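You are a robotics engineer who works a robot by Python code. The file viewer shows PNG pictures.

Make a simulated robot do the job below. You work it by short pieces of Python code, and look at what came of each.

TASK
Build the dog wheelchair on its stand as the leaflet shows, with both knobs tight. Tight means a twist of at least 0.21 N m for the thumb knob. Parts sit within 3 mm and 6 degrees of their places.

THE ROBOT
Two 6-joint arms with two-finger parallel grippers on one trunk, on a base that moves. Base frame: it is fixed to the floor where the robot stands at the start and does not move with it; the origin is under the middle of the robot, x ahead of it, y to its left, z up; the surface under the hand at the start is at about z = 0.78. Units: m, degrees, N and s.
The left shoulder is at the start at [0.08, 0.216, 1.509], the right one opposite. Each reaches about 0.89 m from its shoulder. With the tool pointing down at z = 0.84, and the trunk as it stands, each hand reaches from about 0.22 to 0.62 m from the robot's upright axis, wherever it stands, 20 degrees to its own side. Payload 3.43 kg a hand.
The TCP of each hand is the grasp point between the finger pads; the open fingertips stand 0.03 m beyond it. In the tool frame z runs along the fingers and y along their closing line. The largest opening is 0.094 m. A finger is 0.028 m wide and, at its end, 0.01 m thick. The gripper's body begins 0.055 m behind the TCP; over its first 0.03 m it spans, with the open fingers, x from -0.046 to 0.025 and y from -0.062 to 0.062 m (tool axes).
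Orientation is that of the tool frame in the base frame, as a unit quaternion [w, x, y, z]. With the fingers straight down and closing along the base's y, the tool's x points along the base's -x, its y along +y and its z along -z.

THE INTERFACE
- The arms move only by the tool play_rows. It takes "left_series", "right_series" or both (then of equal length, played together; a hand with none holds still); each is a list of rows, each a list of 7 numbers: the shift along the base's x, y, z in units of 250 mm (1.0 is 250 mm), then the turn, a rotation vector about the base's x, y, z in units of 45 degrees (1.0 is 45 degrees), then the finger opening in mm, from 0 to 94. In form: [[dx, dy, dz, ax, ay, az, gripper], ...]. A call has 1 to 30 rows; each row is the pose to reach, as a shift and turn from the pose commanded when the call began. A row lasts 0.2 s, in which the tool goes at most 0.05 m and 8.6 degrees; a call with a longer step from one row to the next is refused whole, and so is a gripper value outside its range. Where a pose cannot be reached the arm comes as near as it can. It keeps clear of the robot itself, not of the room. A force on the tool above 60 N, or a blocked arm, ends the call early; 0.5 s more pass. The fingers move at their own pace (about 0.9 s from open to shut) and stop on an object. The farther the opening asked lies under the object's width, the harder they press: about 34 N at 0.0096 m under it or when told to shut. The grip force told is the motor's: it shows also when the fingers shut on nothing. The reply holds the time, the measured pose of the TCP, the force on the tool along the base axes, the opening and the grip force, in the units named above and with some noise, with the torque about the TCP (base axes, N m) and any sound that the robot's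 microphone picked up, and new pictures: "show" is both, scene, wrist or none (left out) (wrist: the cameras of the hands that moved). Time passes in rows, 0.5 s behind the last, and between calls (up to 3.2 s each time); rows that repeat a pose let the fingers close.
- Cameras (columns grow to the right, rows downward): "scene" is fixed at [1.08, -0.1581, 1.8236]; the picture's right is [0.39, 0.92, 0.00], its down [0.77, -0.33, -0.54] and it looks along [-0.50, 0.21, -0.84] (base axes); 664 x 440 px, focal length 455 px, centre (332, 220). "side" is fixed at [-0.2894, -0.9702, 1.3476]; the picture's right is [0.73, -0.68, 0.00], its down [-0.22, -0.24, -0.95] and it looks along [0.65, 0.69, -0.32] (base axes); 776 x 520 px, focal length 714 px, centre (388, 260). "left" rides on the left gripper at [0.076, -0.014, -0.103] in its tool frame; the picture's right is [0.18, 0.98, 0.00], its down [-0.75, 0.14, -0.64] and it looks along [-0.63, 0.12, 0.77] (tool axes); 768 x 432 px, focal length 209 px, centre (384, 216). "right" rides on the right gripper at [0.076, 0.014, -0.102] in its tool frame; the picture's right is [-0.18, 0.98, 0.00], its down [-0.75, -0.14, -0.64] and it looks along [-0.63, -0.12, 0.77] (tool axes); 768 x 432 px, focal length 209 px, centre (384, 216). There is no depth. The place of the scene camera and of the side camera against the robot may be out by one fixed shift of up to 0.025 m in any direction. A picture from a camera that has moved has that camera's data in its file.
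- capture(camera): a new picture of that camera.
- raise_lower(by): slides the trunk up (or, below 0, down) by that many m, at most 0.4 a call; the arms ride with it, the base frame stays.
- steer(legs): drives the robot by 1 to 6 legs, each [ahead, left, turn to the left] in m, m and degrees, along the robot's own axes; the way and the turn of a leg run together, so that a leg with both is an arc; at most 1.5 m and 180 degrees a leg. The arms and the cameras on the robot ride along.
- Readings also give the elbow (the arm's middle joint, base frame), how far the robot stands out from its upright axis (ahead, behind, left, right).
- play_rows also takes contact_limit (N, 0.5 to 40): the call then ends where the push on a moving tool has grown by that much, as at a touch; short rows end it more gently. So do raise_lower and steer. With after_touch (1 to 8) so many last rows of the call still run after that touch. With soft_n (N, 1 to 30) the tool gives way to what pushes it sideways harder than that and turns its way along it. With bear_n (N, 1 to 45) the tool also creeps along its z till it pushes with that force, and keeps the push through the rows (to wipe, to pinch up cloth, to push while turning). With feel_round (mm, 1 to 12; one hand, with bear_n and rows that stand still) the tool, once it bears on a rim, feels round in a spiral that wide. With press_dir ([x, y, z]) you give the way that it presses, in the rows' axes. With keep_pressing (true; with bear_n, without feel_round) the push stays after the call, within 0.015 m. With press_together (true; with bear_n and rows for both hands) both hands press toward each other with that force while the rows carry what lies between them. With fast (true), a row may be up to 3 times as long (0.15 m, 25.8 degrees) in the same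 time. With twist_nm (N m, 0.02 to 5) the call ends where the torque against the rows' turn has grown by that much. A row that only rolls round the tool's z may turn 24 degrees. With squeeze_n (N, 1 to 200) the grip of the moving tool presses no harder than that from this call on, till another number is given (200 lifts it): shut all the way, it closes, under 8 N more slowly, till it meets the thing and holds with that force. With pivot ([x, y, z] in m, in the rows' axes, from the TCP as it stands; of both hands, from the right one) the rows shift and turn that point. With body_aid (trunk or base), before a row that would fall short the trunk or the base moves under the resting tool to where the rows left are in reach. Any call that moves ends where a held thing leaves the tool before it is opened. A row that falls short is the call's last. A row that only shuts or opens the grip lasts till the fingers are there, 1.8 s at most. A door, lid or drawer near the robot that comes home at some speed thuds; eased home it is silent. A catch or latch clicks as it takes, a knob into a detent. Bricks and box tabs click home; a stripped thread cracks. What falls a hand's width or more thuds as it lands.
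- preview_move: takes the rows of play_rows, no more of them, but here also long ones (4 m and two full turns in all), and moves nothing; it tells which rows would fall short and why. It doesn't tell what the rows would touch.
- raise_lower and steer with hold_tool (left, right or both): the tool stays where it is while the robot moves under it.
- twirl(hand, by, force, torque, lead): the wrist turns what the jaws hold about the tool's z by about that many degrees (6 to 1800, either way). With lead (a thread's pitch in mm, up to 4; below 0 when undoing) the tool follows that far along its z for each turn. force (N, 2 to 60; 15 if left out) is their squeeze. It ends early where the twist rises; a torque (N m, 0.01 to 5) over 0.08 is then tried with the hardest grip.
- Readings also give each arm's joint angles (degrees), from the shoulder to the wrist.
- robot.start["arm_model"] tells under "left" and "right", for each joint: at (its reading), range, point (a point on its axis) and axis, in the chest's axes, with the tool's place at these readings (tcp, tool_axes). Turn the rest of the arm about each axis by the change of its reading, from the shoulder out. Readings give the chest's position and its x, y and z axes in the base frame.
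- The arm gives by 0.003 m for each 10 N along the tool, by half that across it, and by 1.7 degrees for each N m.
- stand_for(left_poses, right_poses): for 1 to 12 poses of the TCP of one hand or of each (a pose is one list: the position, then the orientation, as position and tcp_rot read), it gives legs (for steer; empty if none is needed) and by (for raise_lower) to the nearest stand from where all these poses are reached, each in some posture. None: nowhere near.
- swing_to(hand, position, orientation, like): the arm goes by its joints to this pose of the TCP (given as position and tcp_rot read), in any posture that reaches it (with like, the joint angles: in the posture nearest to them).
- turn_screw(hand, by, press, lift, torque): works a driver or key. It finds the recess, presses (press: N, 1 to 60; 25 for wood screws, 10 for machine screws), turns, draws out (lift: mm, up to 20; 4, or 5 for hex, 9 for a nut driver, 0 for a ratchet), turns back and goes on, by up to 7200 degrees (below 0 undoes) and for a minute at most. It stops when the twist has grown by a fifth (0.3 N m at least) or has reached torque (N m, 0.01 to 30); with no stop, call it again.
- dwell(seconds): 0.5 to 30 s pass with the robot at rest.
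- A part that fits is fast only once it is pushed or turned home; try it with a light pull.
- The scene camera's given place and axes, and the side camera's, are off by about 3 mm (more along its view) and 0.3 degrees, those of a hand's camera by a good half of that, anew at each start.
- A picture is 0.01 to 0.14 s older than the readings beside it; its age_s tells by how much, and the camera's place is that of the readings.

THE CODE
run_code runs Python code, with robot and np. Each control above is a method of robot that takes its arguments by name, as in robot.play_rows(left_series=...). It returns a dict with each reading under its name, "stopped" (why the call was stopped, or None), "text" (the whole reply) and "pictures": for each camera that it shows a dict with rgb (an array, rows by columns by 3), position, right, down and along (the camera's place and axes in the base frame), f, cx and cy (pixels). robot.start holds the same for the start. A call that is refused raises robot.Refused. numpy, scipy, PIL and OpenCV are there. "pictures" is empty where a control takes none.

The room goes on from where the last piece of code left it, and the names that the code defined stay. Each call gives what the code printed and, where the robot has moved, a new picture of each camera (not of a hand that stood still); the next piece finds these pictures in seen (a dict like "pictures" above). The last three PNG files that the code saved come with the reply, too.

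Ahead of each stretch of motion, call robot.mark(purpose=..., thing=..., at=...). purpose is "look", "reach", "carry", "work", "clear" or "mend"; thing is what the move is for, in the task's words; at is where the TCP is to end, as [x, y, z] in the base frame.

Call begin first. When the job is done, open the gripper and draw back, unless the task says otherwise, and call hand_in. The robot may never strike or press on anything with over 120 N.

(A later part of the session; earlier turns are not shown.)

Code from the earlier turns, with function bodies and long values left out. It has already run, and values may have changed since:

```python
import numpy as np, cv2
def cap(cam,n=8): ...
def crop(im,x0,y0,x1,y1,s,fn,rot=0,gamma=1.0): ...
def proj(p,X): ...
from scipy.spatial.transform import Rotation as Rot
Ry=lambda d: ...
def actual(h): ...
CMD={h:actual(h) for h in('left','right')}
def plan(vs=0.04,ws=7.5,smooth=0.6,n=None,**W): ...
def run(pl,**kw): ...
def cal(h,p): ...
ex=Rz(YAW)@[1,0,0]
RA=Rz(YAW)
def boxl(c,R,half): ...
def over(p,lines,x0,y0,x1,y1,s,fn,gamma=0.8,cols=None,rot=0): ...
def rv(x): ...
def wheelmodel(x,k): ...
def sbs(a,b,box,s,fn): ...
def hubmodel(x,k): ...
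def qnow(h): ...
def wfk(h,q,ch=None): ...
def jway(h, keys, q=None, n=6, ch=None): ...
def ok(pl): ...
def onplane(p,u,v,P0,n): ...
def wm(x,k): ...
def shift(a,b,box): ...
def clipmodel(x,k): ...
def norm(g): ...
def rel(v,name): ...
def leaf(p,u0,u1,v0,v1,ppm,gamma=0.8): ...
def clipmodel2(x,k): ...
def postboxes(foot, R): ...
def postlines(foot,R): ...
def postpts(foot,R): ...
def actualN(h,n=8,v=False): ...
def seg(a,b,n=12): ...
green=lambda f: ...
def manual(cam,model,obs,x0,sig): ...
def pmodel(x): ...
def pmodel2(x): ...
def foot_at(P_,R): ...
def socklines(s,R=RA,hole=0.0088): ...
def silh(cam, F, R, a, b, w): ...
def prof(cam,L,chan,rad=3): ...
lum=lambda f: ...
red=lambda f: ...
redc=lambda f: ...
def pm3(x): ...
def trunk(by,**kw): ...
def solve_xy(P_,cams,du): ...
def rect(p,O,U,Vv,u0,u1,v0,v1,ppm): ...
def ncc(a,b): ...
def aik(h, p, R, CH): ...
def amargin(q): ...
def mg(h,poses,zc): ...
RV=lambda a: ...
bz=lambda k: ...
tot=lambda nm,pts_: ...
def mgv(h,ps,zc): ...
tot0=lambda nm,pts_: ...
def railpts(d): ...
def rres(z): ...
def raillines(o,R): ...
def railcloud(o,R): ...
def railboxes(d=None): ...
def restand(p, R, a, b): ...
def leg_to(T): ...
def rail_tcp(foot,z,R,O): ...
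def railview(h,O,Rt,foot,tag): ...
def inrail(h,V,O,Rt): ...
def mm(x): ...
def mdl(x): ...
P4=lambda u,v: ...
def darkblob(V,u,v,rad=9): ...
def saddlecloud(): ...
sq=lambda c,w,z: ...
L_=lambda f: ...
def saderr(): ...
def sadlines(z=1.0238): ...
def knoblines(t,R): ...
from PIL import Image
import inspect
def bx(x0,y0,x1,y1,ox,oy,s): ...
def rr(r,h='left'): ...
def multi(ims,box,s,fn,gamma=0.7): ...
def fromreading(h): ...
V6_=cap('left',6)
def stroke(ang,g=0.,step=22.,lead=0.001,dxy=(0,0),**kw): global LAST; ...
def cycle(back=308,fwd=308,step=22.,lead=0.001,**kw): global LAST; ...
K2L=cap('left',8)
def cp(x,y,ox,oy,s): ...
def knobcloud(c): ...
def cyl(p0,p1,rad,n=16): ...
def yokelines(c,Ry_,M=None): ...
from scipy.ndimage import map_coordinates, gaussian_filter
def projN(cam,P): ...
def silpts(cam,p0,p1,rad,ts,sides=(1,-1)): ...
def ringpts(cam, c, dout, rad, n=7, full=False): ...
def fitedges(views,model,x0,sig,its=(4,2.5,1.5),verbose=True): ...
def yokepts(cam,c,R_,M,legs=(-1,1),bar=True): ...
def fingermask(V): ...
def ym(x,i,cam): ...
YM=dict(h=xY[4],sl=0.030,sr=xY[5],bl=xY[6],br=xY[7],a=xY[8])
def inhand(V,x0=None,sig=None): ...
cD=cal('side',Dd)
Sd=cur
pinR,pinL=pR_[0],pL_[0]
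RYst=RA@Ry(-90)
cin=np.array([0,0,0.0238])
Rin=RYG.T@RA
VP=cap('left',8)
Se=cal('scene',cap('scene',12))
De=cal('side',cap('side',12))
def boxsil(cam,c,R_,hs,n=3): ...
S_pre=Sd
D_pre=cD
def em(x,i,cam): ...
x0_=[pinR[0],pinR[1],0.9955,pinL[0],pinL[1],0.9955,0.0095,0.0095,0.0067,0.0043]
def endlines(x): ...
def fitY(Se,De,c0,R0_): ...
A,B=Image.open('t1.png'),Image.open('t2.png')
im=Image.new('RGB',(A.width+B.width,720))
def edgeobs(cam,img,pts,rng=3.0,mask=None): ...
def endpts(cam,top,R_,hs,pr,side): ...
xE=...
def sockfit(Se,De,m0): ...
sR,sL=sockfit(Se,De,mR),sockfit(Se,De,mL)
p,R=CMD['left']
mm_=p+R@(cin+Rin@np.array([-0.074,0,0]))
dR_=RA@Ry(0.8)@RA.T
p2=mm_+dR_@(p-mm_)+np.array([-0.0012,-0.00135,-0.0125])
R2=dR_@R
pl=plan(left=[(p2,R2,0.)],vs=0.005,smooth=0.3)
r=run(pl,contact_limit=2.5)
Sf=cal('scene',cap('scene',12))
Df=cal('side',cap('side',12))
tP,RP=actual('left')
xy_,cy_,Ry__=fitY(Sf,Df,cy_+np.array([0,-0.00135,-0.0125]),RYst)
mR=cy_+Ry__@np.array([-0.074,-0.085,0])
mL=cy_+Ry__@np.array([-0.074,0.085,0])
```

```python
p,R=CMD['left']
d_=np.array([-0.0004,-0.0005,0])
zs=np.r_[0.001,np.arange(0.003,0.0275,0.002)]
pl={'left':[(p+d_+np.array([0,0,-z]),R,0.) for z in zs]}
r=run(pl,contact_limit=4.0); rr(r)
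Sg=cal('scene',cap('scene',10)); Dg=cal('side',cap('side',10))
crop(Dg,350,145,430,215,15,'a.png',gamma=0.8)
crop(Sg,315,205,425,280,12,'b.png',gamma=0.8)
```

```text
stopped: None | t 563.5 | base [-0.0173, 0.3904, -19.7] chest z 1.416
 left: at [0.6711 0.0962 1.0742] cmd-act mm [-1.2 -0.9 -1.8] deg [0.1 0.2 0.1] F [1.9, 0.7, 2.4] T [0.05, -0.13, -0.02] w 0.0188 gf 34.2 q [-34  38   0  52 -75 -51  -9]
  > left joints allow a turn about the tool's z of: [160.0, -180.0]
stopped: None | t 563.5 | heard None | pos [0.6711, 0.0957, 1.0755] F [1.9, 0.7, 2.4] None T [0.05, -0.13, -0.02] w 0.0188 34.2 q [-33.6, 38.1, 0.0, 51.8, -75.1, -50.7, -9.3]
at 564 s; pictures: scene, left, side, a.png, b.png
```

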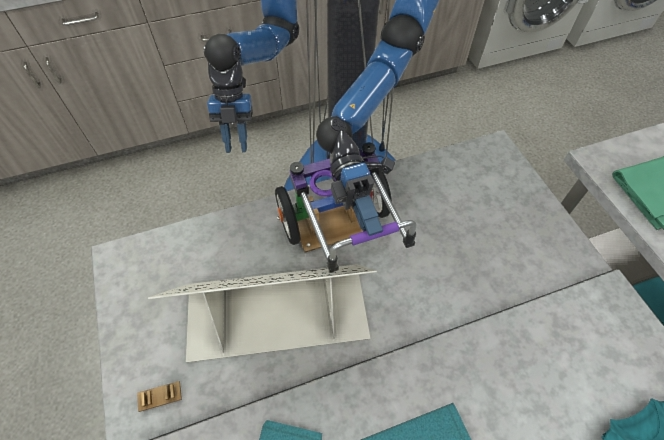

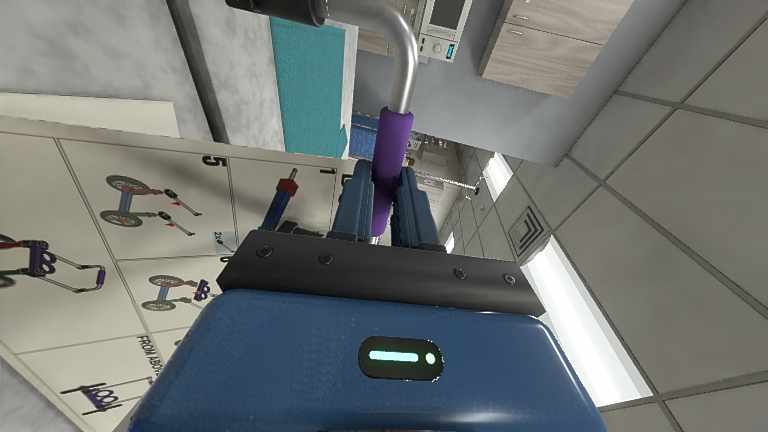

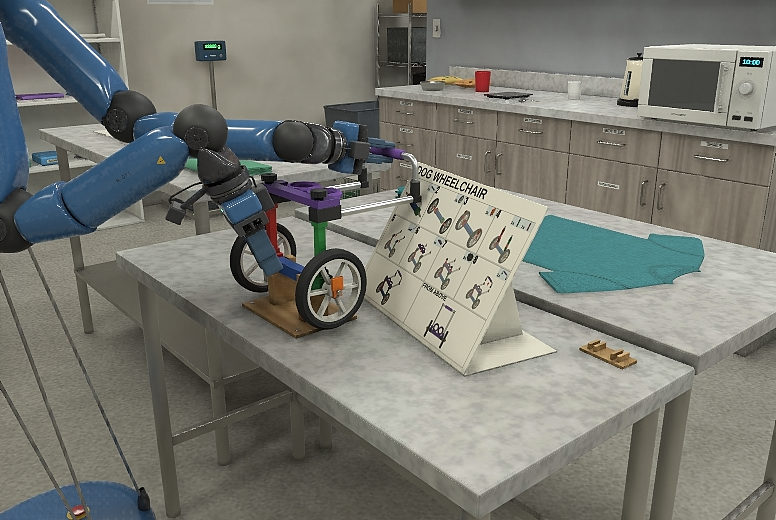

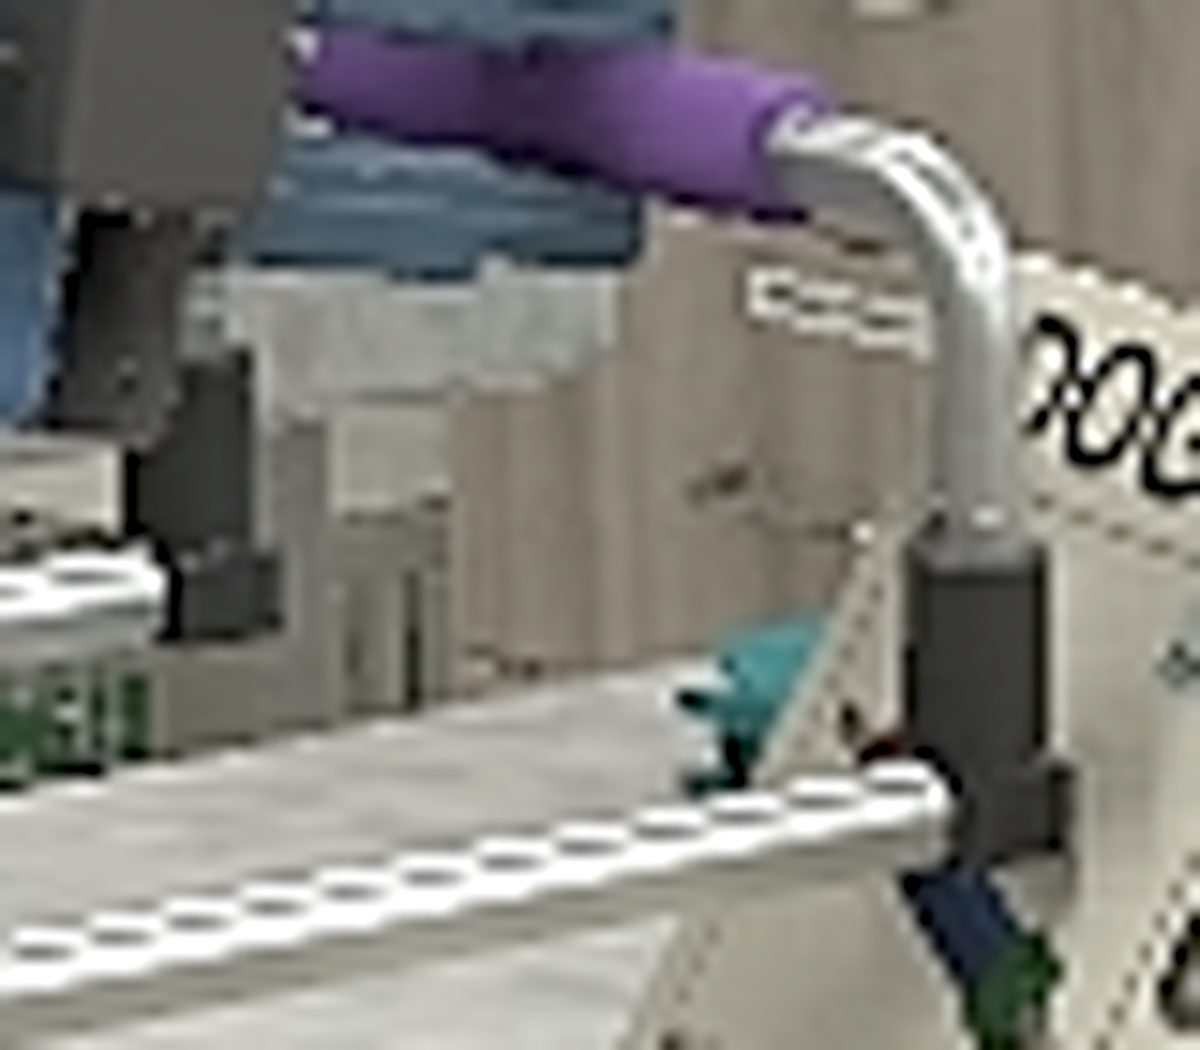

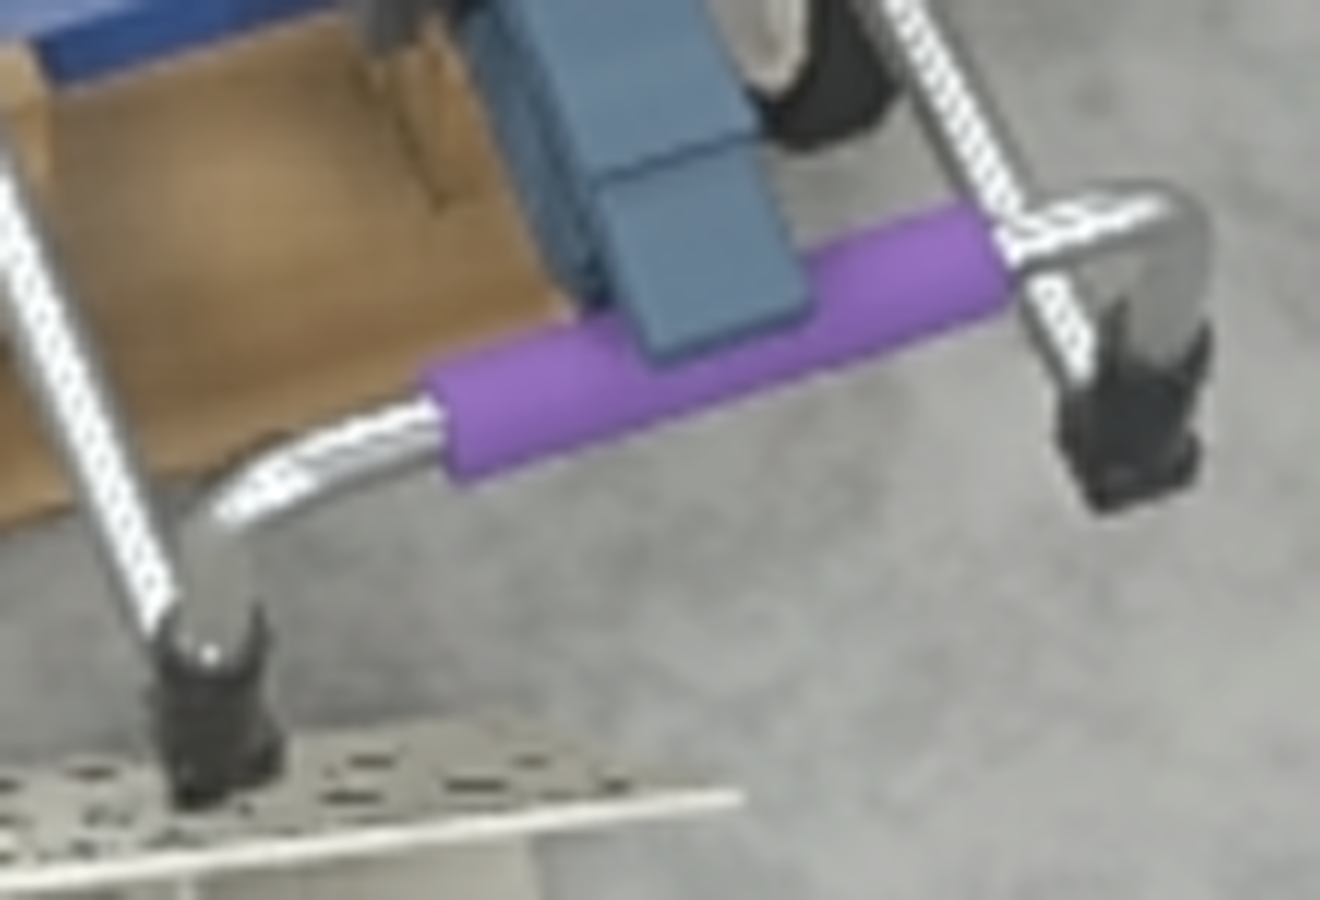

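```python
xy_,cy_,Ry__=fitY(Sg,Dg,cy_+np.array([-0.0004,-0.0005,-0.024]),RYst); print(np.round(xy_,4))
mR=cy_+Ry__@np.array([-0.074,-0.085,0]); mL=cy_+Ry__@np.array([-0.074,0.085,0])
print('mouth-pin R',np.round((mR-xE[:3])*1000,1),'L',np.round((mL-xE[3:6])*1000,1))
p,R=CMD['left']
robot.mark(purpose='work',thing='yoke',at=(p-[0,0,0.001]).round(4).tolist())
r=run({'left':[(p+np.array([0.0002,0,-z]),R,0.) for z in (0.0005,0.001,0.0015,0.002,0.002,0.002)]}); rr(r)
Sh=cal('scene',cap('scene',10)); Dh=cal('side',cap('side',10))
xy_,cy_,Ry__=fitY(Sh,Dh,cy_,RYst); print(np.round(xy_,4))
multi([Dg,Dh],(350,165,430,215),10,'a.png',gamma=0.6)
```

```text
n 88 median px 0.14480828827404837
[ 0.6944  0.0967  1.0679 -0.757  -0.675  -0.0348]
mouth-pin R [-0.3 -1.4  1.6] L [ 0.4 -0.2  0.8]
stopped: None | t 564.8 | base [-0.0174, 0.3904, -19.7] chest z 1.416
 left: at [0.6722 0.0963 1.0717] cmd-act mm [-2.1 -1.  -1.3] deg [0.1 0.4 0.3] F [4.1, 0.1, 4.2] T [0.04, -0.27, -0.09] w 0.0188 gf 33.9 q [-34  38   0  50 -76 -50  -8]
  > left joints allow a turn about the tool's z of: [160.0, -180.0]
stopped: None | t 564.8 | heard None | pos [0.673, 0.0946, 1.0719] F [4.1, 0.1, 4.2] [3.53, 0.69, 4.05] T [0.04, -0.27, -0.09] w 0.0188 33.9 q [-33.5, 38.5, 0.0, 50.5, -76.0, -50.3, -8.2]
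n 95 median px 0.16192620178089054
[ 0.6962  0.0961  1.0658 -0.4353 -0.8883  0.0928]
at 565 s; pictures: scene, side, a.png
```

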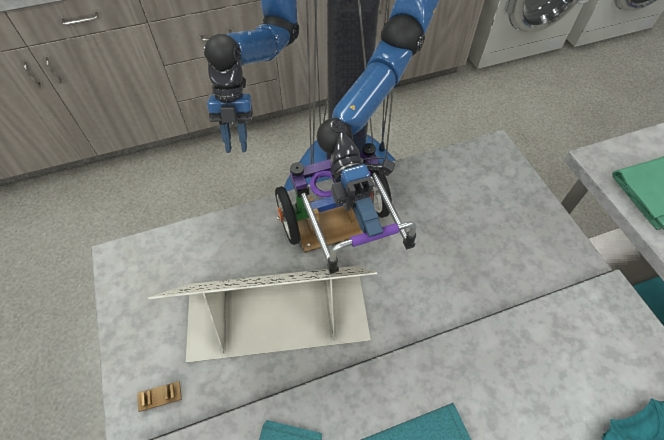

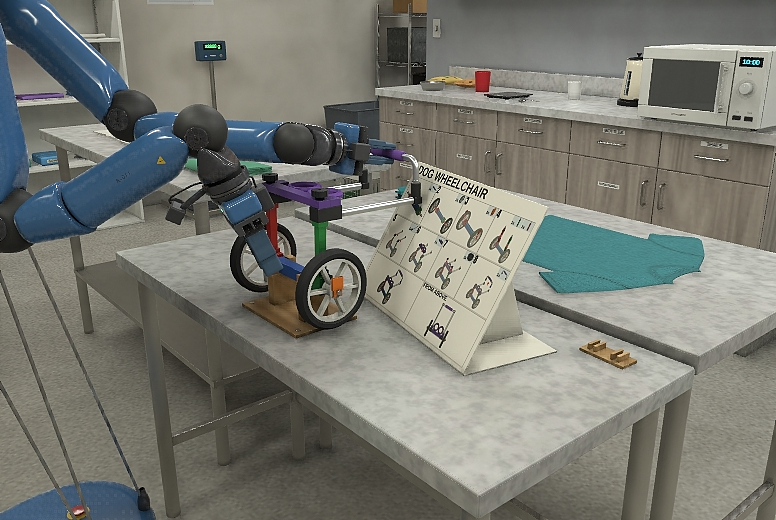

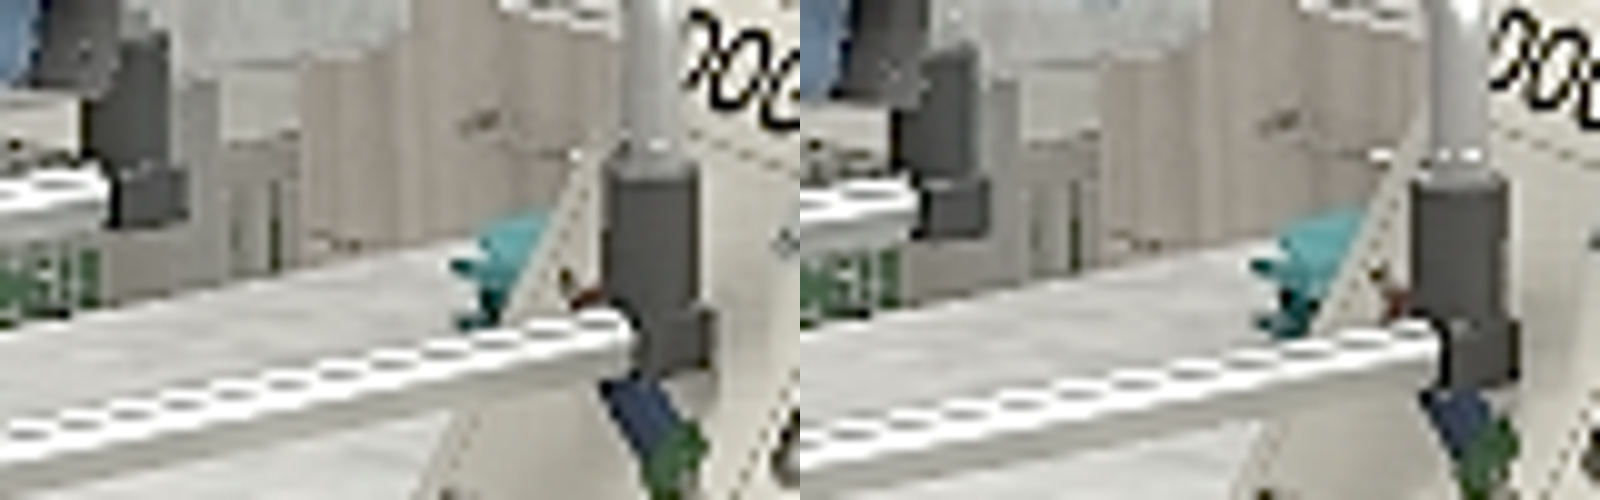

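```python
VQ=cap('left',10)
crop(VQ,205,0,345,45,11,'a.png',gamma=0.55)
crop(VQ,260,205,345,245,16,'b.png',gamma=0.55)
Rq=cap('right',8)
Image.fromarray(Rq['rgb']).resize((1536,864),Image.LANCZOS).save('c.png')
```

```text
at 565 s; pictures: a.png, b.png, c.png
```

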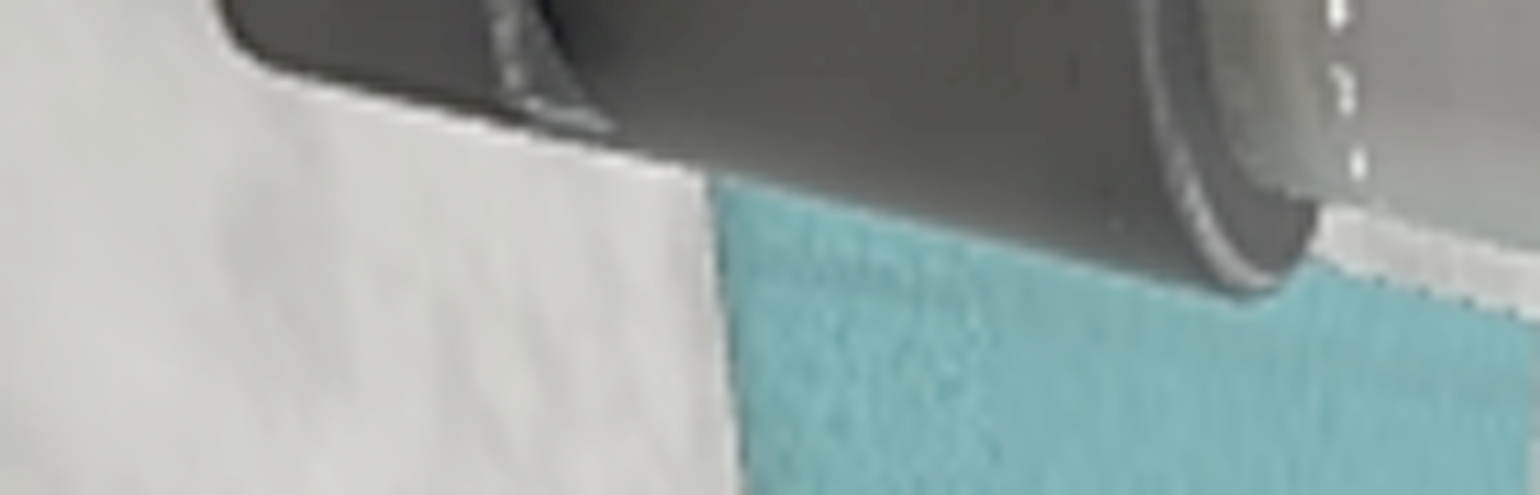

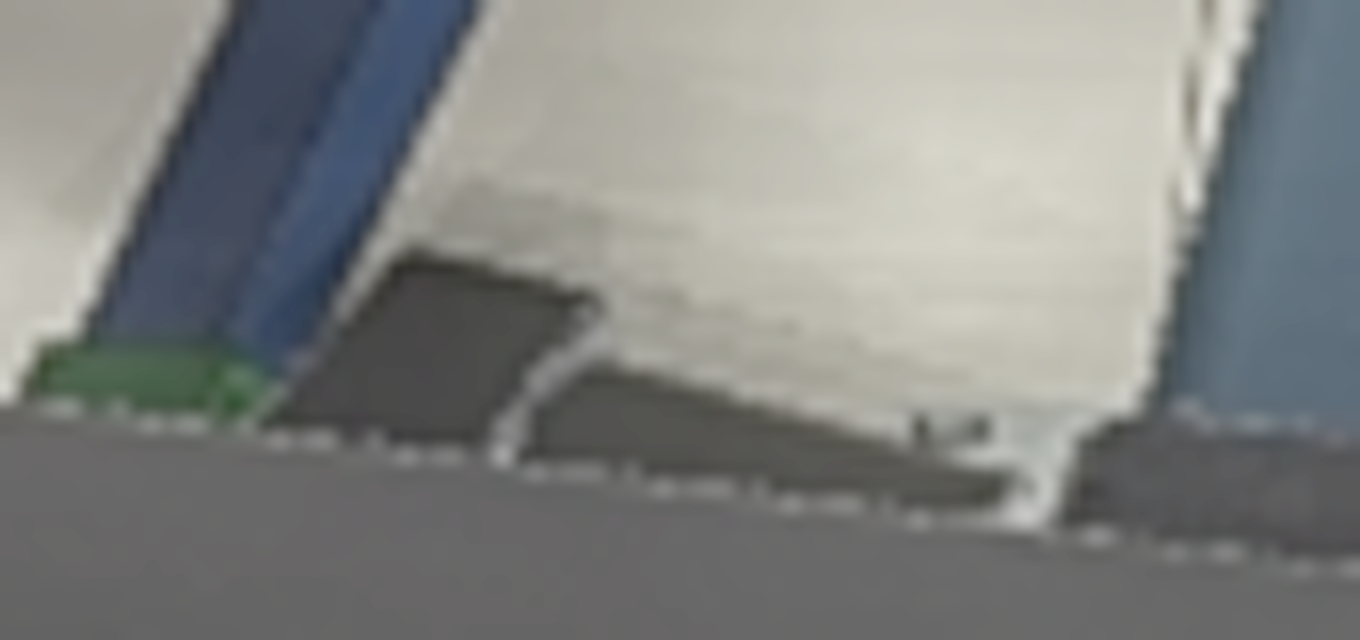

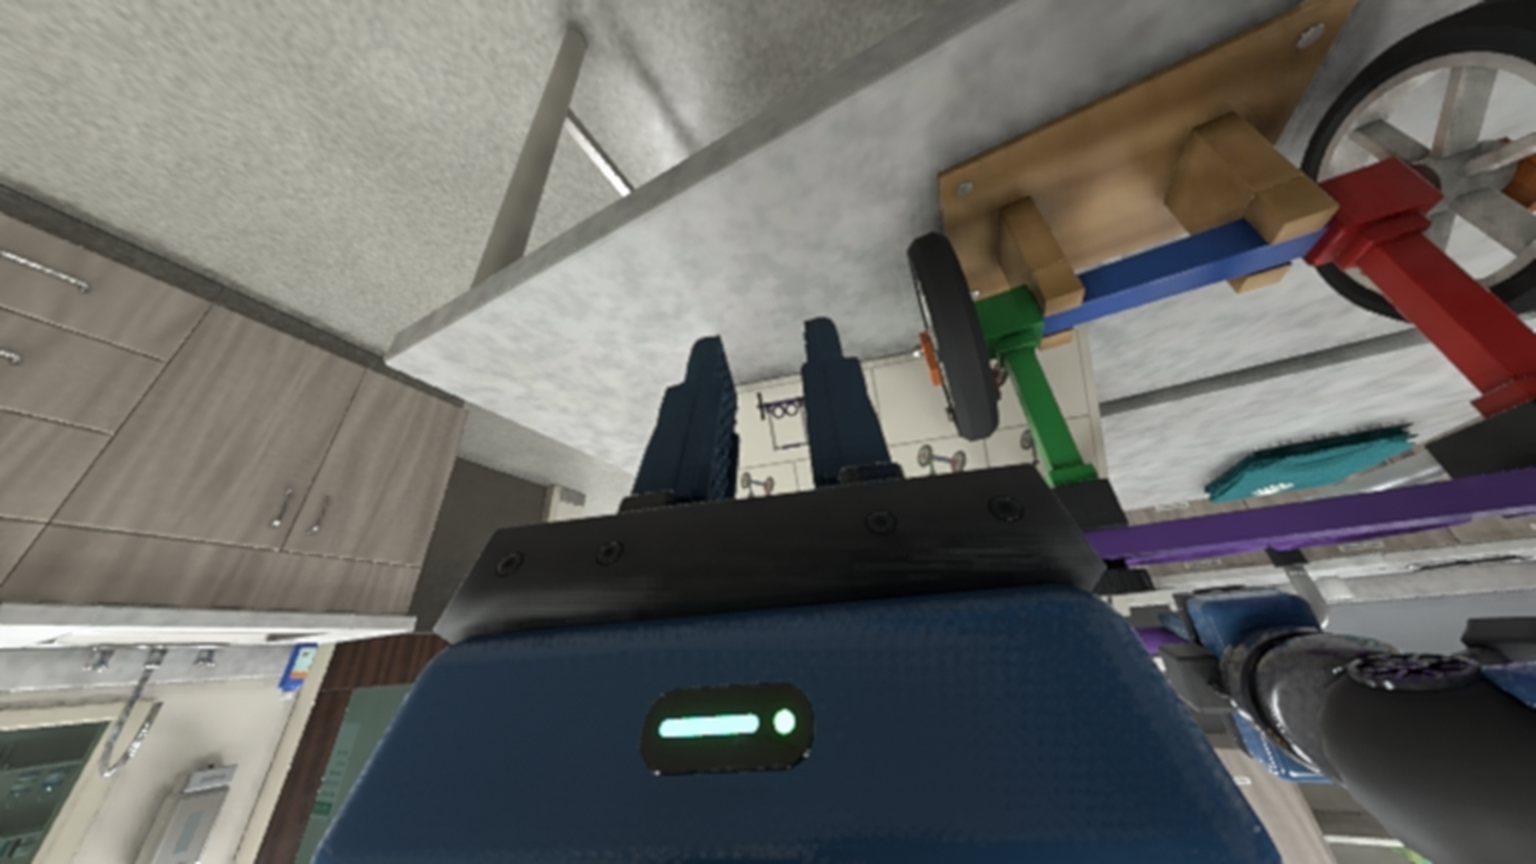

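```python
def rock(dz,dx,pit,n=4,hold=2,**kw):
    p,R=CMD['left']; bar=p+R@cin; seq=[]
    for i in range(1,n+1):
        dR=RA@Ry(pit*i/n)@RA.T
        seq.append((bar+dR@(p-bar)+ex*dx*i/n+np.array([0,0,dz*i/n]),dR@R,0.))
    r=run({'left':seq+[seq[-1]]*hold},**kw); rr(r); return r
r=rock(-0.0028,0.002,0.5)
Si=cal('scene',cap('scene',10)); Di=cal('side',cap('side',10))
xy_,cy_,Ry__=fitY(Si,Di,cy_+np.array([0.001,0,-0.0015]),RYst); print(np.round(xy_,4))
VQ2=cap('left',8)
multi([VQ,VQ2],(215,0,285,30),11,'a.png',gamma=0.55)
multi([Dh,Di],(350,165,430,215),10,'b.png',gamma=0.6)
```

```text
stopped: None | t 566.1 | base [-0.0174, 0.3904, -19.7] chest z 1.416
 left: at [0.6722 0.0965 1.0703] cmd-act mm [-0.1 -1.3 -2.4] deg [0.2 0.5 0.2] F [2.8, -0.4, 5.6] T [-0.06, -0.24, -0.01] w 0.0188 gf 34.1 q [-33  39   0  50 -76 -50  -8]
  > left joints allow a turn about the tool's z of: [160.0, -180.0]
stopped: None | t 566.1 | heard None | pos [0.6728, 0.0957, 1.0718] F [2.8, -0.4, 5.6] [2.28, 0.43, 5.56] T [-0.06, -0.24, -0.01] w 0.0188 34.1 q [-33.3, 38.7, 0.0, 50.2, -75.5, -50.2, -8.4]
n 85 median px 0.14051616247917728
[ 0.6972  0.095   1.0646  0.5993 -0.5142 -0.0064]
at 566 s; pictures: scene, side, a.png, b.png
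```

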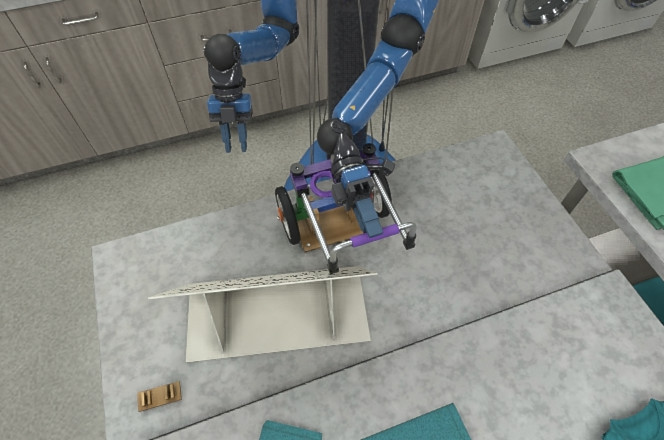

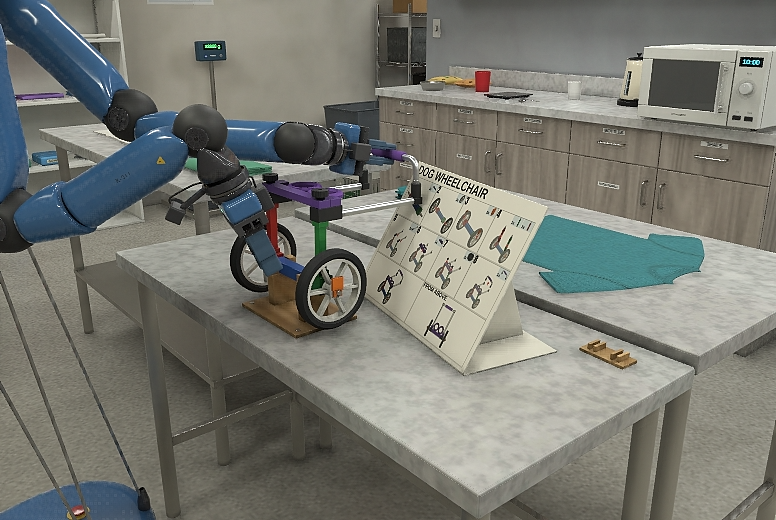

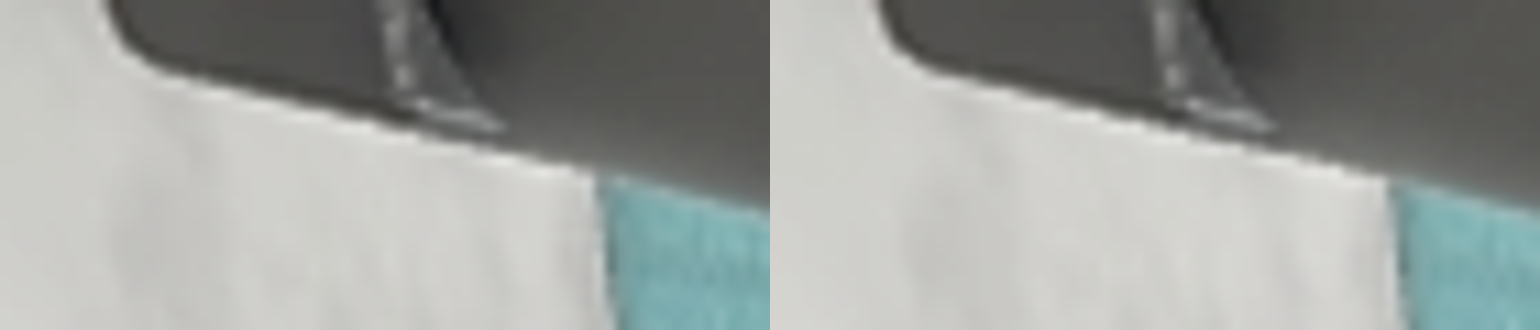

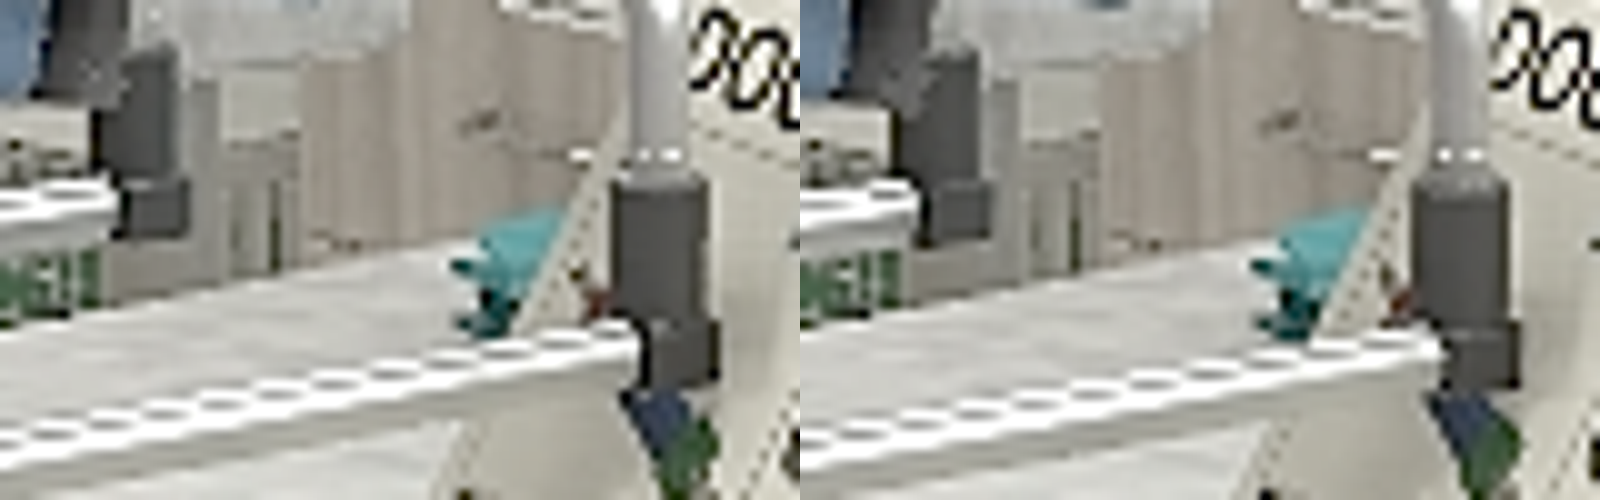

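```python
r=rock(-0.003,0.0008,0.2)
Sj=cal('scene',cap('scene',10)); Dj=cal('side',cap('side',10))
VQ3=cap('left',8)
multi([VQ,VQ3],(215,0,285,30),11,'a.png',gamma=0.55)
multi([Dh,Dj],(350,165,430,215),10,'b.png',gamma=0.6)
```

```text
stopped: None | t 567.4 | base [-0.0174, 0.3904, -19.7] chest z 1.4153
 left: at [0.6728 0.095  1.0701] cmd-act mm [ 0.1  0.2 -5.1] deg [0.2 0.7 0.3] F [1.5, 1.2, 8.4] T [-0.08, -0.26, 0.05] w 0.0188 gf 34.2 q [-33  39   0  49 -76 -50  -8]
  > left joints allow a turn about the tool's z of: [160.0, -180.0]
stopped: None | t 567.4 | heard None | pos [0.6751, 0.0947, 1.0716] F [1.5, 1.2, 8.4] [2.23, 0.55, 8.8] T [-0.08, -0.26, 0.05] w 0.0188 34.2 q [-33.3, 39.0, 0.0, 49.4, -75.8, -50.1, -7.9]
at 567 s; pictures: scene, side, a.png, b.png
```

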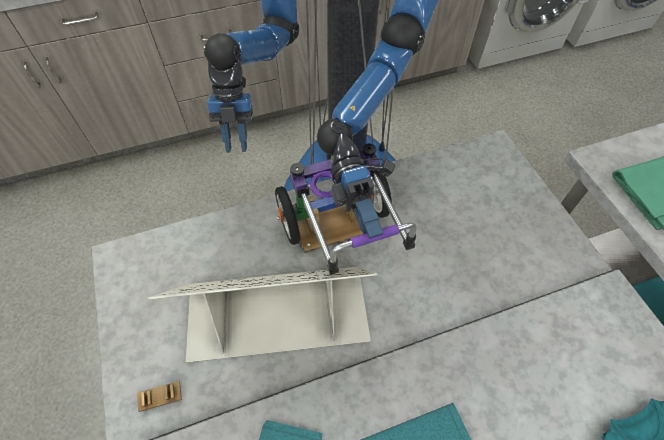

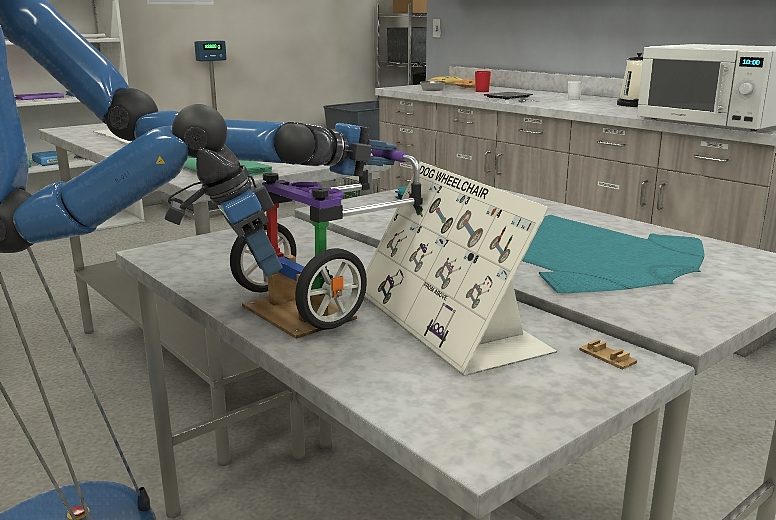

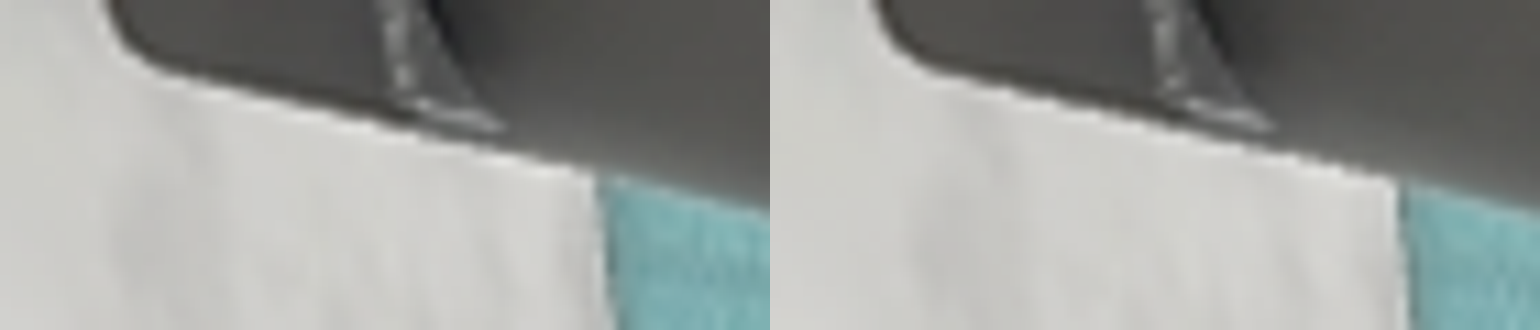

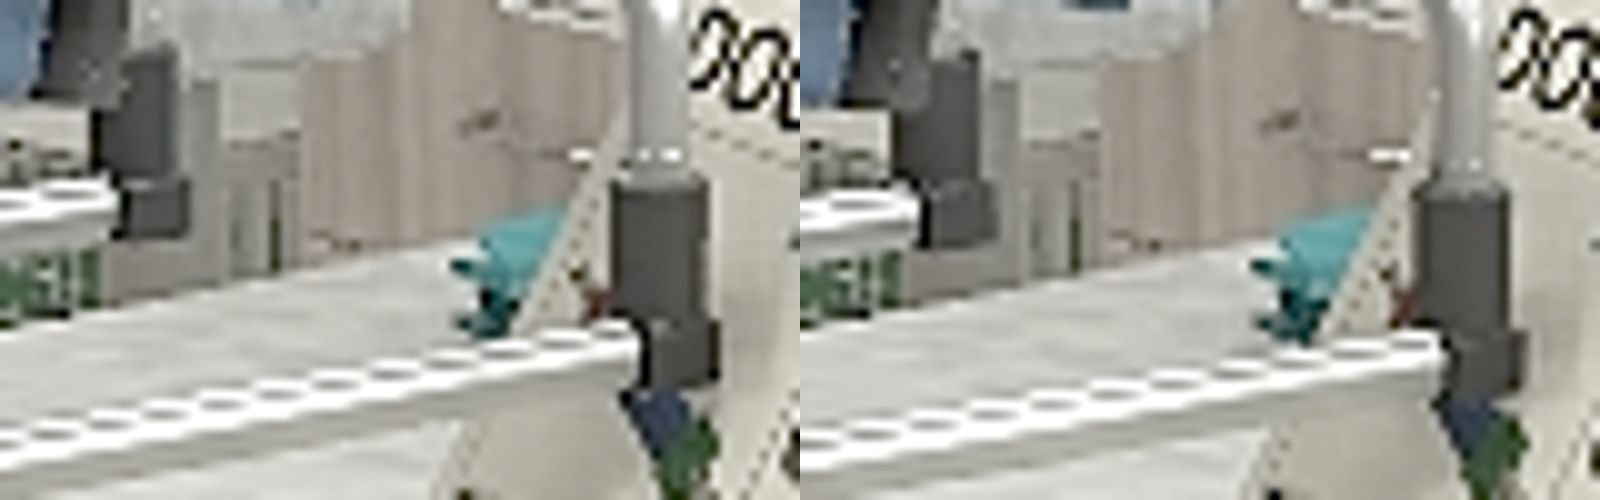

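```python
crop(K2L,600,40,768,130,9,'a.png',rot=180,gamma=1.0)
crop(VP,0,225,100,305,12,'b.png',rot=90,gamma=1.0)
crop(V6_,0,0,350,260,4,'c.png',rot=180,gamma=1.0)
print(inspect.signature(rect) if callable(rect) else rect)
```

```text
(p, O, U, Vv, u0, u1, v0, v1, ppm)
at 567 s; pictures: a.png, b.png, c.png
```

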